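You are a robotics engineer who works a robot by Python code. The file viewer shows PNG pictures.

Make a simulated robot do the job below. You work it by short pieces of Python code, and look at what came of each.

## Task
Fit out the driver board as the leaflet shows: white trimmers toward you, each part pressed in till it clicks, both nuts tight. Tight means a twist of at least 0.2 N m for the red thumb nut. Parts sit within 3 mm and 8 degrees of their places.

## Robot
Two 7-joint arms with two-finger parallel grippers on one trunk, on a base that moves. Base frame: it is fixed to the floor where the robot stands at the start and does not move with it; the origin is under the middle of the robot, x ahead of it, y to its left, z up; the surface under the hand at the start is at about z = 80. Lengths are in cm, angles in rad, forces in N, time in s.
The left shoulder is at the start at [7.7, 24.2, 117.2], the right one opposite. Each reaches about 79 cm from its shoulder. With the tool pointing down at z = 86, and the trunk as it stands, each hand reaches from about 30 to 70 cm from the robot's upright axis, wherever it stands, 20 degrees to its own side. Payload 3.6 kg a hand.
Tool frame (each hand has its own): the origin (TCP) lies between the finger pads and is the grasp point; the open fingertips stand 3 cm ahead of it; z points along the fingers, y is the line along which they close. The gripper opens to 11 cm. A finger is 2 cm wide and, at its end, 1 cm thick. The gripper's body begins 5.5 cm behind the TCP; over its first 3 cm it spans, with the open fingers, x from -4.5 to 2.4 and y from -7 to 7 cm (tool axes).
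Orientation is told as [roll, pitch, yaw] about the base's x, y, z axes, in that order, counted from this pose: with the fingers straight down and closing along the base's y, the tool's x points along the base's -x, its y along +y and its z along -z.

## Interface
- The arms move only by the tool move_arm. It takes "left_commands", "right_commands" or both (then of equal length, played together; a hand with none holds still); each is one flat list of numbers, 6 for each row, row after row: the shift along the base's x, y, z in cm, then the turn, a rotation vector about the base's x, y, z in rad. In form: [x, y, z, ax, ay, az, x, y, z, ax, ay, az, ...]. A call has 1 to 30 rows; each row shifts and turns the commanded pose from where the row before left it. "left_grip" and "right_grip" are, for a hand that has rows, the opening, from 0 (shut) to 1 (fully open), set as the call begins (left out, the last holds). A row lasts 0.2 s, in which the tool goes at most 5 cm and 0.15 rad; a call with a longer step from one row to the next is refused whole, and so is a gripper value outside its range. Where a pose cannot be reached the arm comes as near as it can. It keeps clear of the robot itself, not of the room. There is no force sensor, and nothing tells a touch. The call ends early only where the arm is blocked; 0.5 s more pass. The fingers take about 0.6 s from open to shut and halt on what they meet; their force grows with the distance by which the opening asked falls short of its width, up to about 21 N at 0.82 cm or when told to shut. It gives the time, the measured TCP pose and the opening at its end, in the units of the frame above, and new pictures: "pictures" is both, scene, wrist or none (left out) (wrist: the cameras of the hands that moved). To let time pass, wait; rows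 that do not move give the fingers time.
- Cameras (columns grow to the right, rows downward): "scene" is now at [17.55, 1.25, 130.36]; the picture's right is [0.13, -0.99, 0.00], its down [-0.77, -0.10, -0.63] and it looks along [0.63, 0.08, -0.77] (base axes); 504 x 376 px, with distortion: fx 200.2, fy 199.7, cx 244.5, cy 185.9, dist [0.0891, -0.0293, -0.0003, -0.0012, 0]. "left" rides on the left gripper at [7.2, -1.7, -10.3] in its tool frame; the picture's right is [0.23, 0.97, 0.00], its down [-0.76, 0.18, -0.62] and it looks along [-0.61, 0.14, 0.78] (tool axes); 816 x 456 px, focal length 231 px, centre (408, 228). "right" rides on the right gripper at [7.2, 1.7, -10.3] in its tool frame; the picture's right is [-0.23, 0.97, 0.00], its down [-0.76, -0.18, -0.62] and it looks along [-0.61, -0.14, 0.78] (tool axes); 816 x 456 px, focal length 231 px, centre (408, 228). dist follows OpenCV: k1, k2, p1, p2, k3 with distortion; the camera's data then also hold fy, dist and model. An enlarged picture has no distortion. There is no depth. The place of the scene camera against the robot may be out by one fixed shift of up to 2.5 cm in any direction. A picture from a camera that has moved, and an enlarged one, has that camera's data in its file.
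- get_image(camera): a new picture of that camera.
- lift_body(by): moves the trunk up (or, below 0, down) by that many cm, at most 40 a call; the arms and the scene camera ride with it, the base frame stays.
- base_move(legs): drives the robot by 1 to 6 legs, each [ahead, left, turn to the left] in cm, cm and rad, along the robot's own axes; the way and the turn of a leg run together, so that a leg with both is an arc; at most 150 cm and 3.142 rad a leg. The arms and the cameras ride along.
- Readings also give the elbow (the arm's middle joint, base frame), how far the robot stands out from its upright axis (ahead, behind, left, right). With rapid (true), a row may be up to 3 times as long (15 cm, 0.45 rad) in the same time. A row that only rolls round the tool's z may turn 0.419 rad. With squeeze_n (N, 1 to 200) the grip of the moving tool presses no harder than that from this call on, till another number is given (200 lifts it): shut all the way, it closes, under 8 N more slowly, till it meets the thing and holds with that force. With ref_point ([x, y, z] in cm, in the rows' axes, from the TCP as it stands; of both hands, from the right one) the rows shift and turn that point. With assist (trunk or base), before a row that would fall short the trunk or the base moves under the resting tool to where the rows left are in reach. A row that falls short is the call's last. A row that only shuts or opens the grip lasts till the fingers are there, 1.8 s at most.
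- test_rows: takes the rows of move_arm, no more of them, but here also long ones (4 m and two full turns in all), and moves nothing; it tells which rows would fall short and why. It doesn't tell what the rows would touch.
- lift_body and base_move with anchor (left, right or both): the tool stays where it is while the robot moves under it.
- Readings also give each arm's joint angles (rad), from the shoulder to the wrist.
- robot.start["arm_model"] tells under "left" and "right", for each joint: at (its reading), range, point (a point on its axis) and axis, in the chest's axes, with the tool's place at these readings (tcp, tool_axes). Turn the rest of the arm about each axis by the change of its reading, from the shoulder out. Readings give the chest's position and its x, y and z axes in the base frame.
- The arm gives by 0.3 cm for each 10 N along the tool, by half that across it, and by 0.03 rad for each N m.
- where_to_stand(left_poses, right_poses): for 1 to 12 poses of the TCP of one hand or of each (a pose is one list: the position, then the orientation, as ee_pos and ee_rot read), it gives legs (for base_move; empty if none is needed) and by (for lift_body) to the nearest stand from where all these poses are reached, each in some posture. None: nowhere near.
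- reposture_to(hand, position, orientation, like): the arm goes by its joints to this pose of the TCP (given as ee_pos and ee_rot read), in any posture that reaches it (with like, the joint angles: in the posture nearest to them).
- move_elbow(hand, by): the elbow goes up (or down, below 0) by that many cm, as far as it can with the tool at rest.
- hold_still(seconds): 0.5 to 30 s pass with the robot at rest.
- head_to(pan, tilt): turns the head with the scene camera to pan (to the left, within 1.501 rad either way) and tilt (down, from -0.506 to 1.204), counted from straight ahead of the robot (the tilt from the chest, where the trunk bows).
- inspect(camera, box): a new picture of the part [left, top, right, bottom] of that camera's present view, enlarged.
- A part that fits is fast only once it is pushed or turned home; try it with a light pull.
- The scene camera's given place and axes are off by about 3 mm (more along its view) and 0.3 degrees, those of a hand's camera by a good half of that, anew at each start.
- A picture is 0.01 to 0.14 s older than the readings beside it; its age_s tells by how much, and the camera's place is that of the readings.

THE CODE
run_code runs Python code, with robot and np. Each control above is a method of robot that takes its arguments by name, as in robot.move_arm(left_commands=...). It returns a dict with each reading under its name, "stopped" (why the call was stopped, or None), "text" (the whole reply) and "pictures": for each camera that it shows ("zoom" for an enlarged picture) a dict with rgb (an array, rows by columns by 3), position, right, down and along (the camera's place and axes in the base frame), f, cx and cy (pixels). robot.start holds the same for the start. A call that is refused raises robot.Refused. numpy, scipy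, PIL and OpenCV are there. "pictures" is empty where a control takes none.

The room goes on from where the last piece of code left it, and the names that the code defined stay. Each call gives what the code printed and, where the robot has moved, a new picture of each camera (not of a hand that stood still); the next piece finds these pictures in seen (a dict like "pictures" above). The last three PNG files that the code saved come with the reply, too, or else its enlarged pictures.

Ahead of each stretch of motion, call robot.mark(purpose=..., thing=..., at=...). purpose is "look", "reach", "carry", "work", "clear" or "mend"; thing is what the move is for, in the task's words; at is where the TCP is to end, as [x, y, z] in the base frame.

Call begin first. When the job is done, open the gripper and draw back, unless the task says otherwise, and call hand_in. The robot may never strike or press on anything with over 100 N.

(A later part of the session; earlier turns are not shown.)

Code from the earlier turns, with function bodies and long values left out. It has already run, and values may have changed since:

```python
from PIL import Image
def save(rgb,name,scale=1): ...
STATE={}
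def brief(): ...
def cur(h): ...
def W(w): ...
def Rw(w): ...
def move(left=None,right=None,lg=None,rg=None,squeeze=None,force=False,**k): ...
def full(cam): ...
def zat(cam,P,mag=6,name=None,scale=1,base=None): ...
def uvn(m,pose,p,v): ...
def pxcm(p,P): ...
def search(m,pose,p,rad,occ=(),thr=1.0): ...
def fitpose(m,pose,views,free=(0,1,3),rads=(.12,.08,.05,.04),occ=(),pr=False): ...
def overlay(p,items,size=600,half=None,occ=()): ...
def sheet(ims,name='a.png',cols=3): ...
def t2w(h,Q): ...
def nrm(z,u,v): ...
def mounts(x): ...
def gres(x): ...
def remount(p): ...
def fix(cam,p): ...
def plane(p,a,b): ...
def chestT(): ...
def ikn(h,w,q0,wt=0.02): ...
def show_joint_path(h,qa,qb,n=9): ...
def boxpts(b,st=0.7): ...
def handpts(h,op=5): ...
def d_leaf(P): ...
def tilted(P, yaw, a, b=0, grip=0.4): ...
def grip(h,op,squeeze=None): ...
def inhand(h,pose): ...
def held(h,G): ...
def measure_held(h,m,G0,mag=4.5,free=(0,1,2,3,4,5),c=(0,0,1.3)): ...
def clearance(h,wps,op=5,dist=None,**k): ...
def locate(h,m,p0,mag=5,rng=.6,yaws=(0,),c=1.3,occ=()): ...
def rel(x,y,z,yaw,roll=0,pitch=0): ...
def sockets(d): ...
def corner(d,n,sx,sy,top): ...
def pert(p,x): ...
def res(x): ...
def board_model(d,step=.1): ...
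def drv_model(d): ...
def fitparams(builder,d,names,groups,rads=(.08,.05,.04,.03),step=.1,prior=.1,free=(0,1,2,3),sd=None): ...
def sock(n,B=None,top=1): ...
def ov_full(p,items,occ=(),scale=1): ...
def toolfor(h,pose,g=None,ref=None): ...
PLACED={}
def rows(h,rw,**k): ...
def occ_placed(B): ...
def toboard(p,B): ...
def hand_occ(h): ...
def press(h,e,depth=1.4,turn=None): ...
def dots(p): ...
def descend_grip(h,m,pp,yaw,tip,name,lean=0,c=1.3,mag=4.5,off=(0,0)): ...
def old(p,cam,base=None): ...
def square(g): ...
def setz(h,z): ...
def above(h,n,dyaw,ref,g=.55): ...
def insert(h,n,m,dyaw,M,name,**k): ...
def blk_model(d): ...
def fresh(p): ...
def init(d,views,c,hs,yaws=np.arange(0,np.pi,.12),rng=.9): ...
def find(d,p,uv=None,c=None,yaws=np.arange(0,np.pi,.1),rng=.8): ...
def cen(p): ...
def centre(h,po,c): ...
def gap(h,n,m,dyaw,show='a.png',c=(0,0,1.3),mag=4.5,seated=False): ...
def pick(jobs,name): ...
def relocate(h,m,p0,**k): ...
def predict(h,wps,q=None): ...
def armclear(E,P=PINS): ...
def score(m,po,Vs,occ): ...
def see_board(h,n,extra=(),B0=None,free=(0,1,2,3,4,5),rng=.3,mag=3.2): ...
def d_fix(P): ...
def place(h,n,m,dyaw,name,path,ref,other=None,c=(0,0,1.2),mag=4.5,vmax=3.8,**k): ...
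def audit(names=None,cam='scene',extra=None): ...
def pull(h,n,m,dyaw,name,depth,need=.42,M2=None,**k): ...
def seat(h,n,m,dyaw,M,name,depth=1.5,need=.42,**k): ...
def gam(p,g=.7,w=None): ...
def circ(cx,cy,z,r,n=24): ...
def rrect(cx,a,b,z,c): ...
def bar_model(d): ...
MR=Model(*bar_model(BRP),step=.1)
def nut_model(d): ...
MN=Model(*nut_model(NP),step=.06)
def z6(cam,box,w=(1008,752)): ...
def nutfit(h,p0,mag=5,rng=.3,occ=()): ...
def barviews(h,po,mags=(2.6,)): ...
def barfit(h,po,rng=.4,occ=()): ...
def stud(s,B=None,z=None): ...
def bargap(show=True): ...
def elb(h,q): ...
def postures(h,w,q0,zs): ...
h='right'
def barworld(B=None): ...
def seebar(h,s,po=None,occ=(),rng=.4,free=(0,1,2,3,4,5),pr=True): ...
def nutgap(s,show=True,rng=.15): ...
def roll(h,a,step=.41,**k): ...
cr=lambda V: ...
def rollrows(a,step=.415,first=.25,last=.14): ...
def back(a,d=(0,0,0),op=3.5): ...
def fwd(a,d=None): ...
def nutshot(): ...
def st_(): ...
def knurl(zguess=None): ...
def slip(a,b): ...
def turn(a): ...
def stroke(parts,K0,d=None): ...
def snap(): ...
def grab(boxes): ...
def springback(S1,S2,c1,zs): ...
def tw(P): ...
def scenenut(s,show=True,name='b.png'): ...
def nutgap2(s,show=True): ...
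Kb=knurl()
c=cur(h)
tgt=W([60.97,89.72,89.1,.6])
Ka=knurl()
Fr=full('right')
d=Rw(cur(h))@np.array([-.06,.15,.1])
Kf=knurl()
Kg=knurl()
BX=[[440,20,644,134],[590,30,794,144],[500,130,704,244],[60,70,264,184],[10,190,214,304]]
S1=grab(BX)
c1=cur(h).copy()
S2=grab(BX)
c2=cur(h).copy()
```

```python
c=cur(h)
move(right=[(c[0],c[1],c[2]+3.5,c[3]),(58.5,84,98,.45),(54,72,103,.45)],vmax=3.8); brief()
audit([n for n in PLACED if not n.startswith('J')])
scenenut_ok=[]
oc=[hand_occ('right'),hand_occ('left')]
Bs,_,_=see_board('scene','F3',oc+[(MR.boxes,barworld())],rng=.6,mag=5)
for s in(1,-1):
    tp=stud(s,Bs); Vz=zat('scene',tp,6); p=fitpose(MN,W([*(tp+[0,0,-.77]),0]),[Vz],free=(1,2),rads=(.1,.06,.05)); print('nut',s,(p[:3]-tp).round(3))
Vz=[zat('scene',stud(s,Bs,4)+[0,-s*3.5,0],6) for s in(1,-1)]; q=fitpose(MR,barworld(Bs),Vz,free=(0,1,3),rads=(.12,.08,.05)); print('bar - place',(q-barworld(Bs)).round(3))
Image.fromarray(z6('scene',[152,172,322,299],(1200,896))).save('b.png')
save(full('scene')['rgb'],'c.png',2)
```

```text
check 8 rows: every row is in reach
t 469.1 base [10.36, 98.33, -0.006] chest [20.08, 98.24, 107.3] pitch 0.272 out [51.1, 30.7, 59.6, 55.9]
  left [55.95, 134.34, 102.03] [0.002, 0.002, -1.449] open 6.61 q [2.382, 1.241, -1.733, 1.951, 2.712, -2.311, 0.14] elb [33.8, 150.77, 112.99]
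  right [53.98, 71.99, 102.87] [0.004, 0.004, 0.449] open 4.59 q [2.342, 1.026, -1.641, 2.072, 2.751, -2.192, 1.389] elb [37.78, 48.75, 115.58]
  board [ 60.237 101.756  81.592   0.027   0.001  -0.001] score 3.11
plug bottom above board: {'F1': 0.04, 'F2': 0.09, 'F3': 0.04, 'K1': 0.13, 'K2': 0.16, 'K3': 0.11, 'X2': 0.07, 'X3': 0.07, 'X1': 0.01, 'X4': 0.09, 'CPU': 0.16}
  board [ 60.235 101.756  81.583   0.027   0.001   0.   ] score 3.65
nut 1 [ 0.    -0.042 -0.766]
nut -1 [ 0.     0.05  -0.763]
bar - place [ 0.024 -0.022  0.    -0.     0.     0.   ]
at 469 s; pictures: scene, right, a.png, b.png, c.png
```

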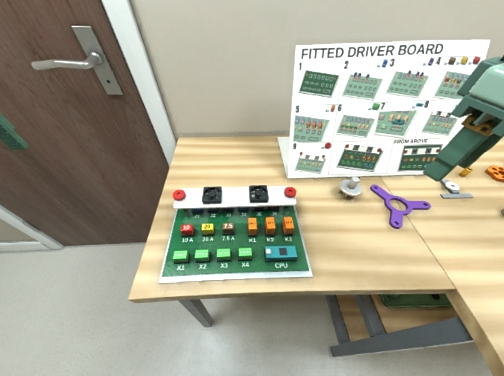

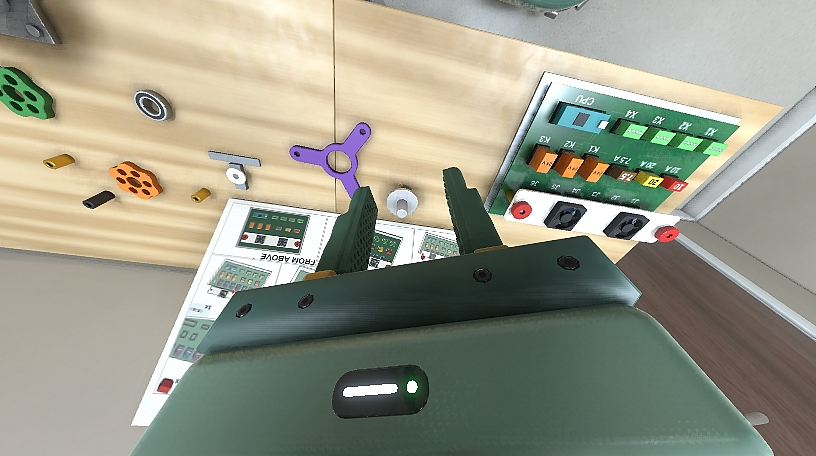

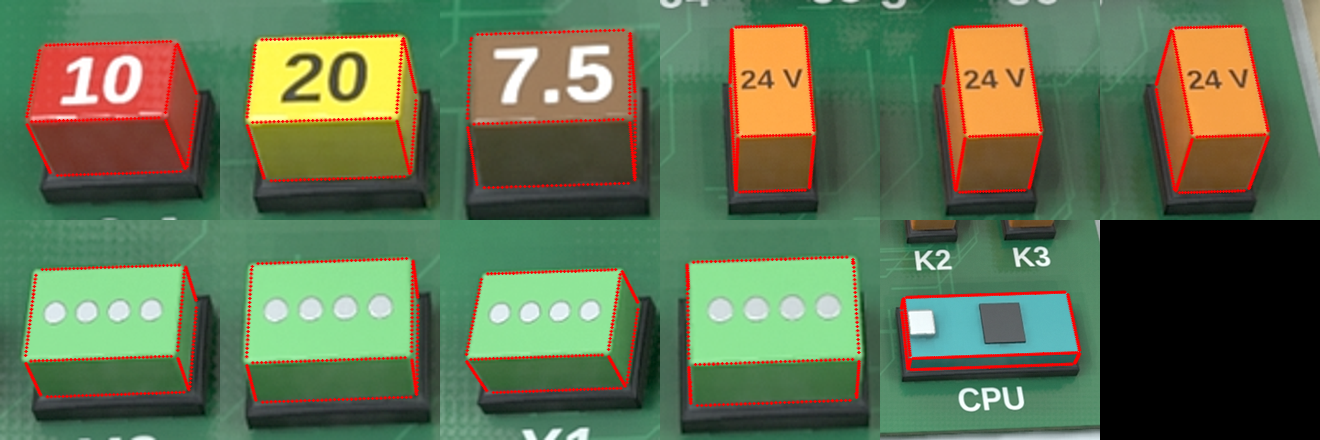

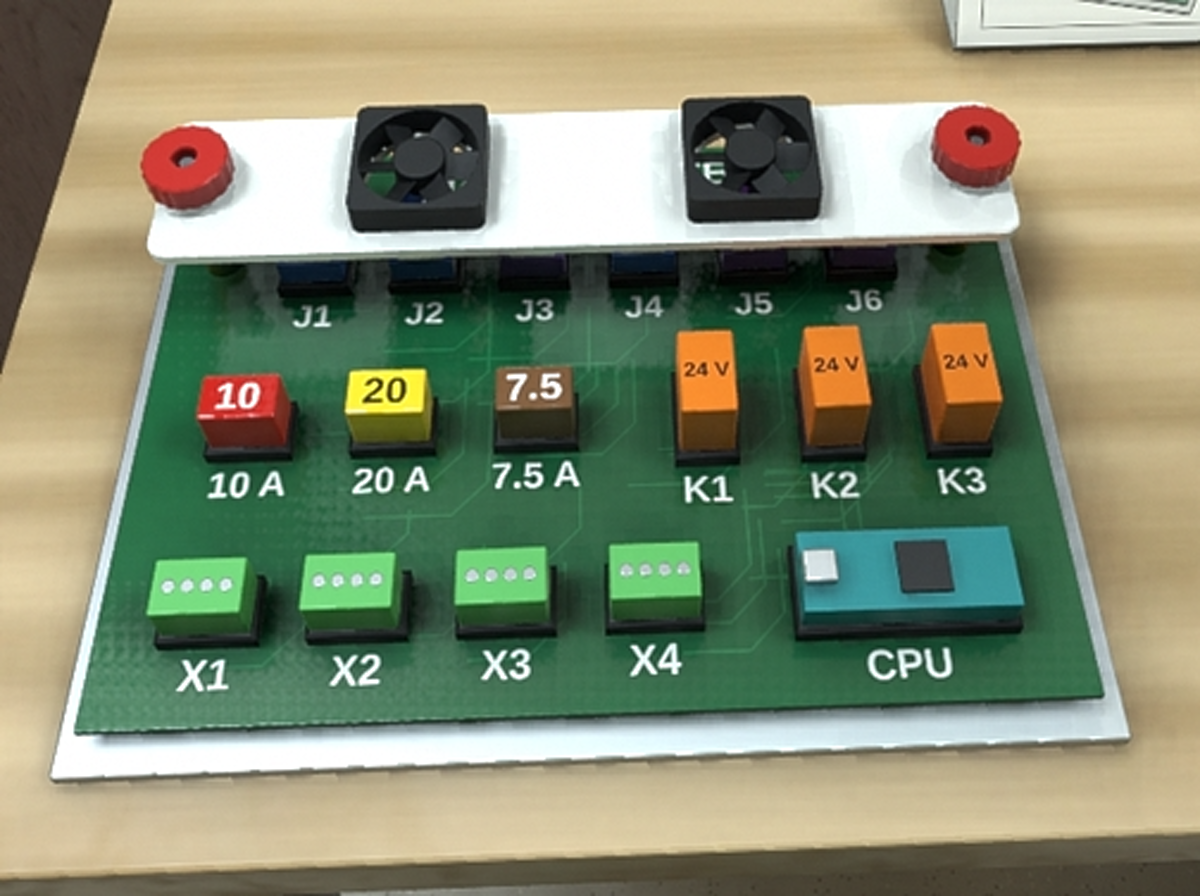

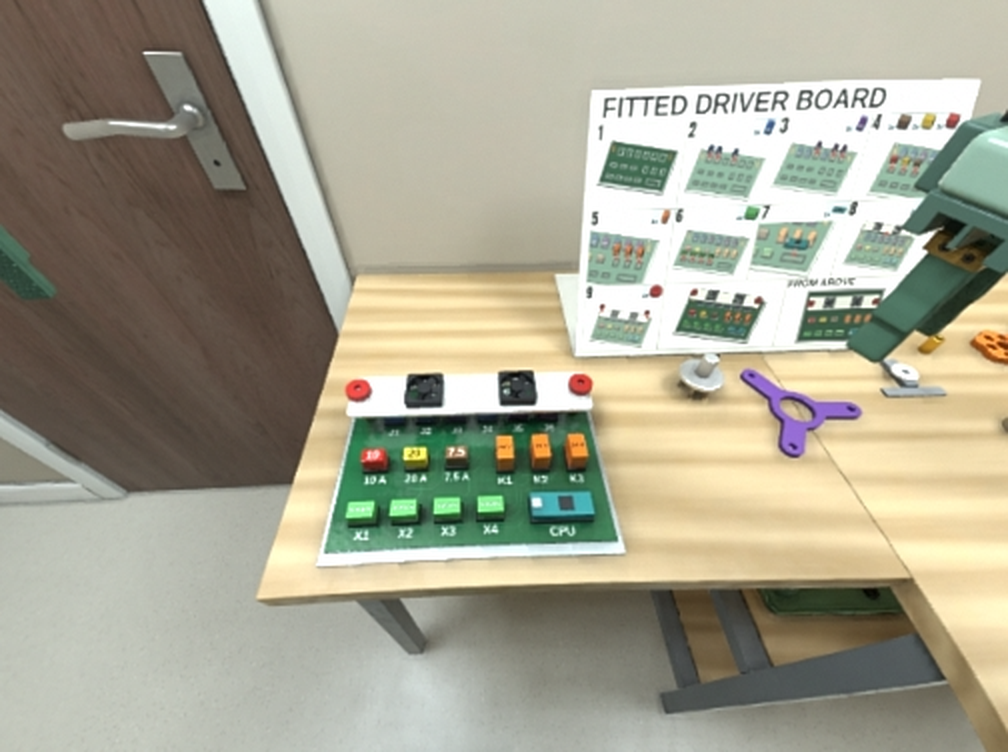

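Request:
hand_in()

```text
Handed in.
```

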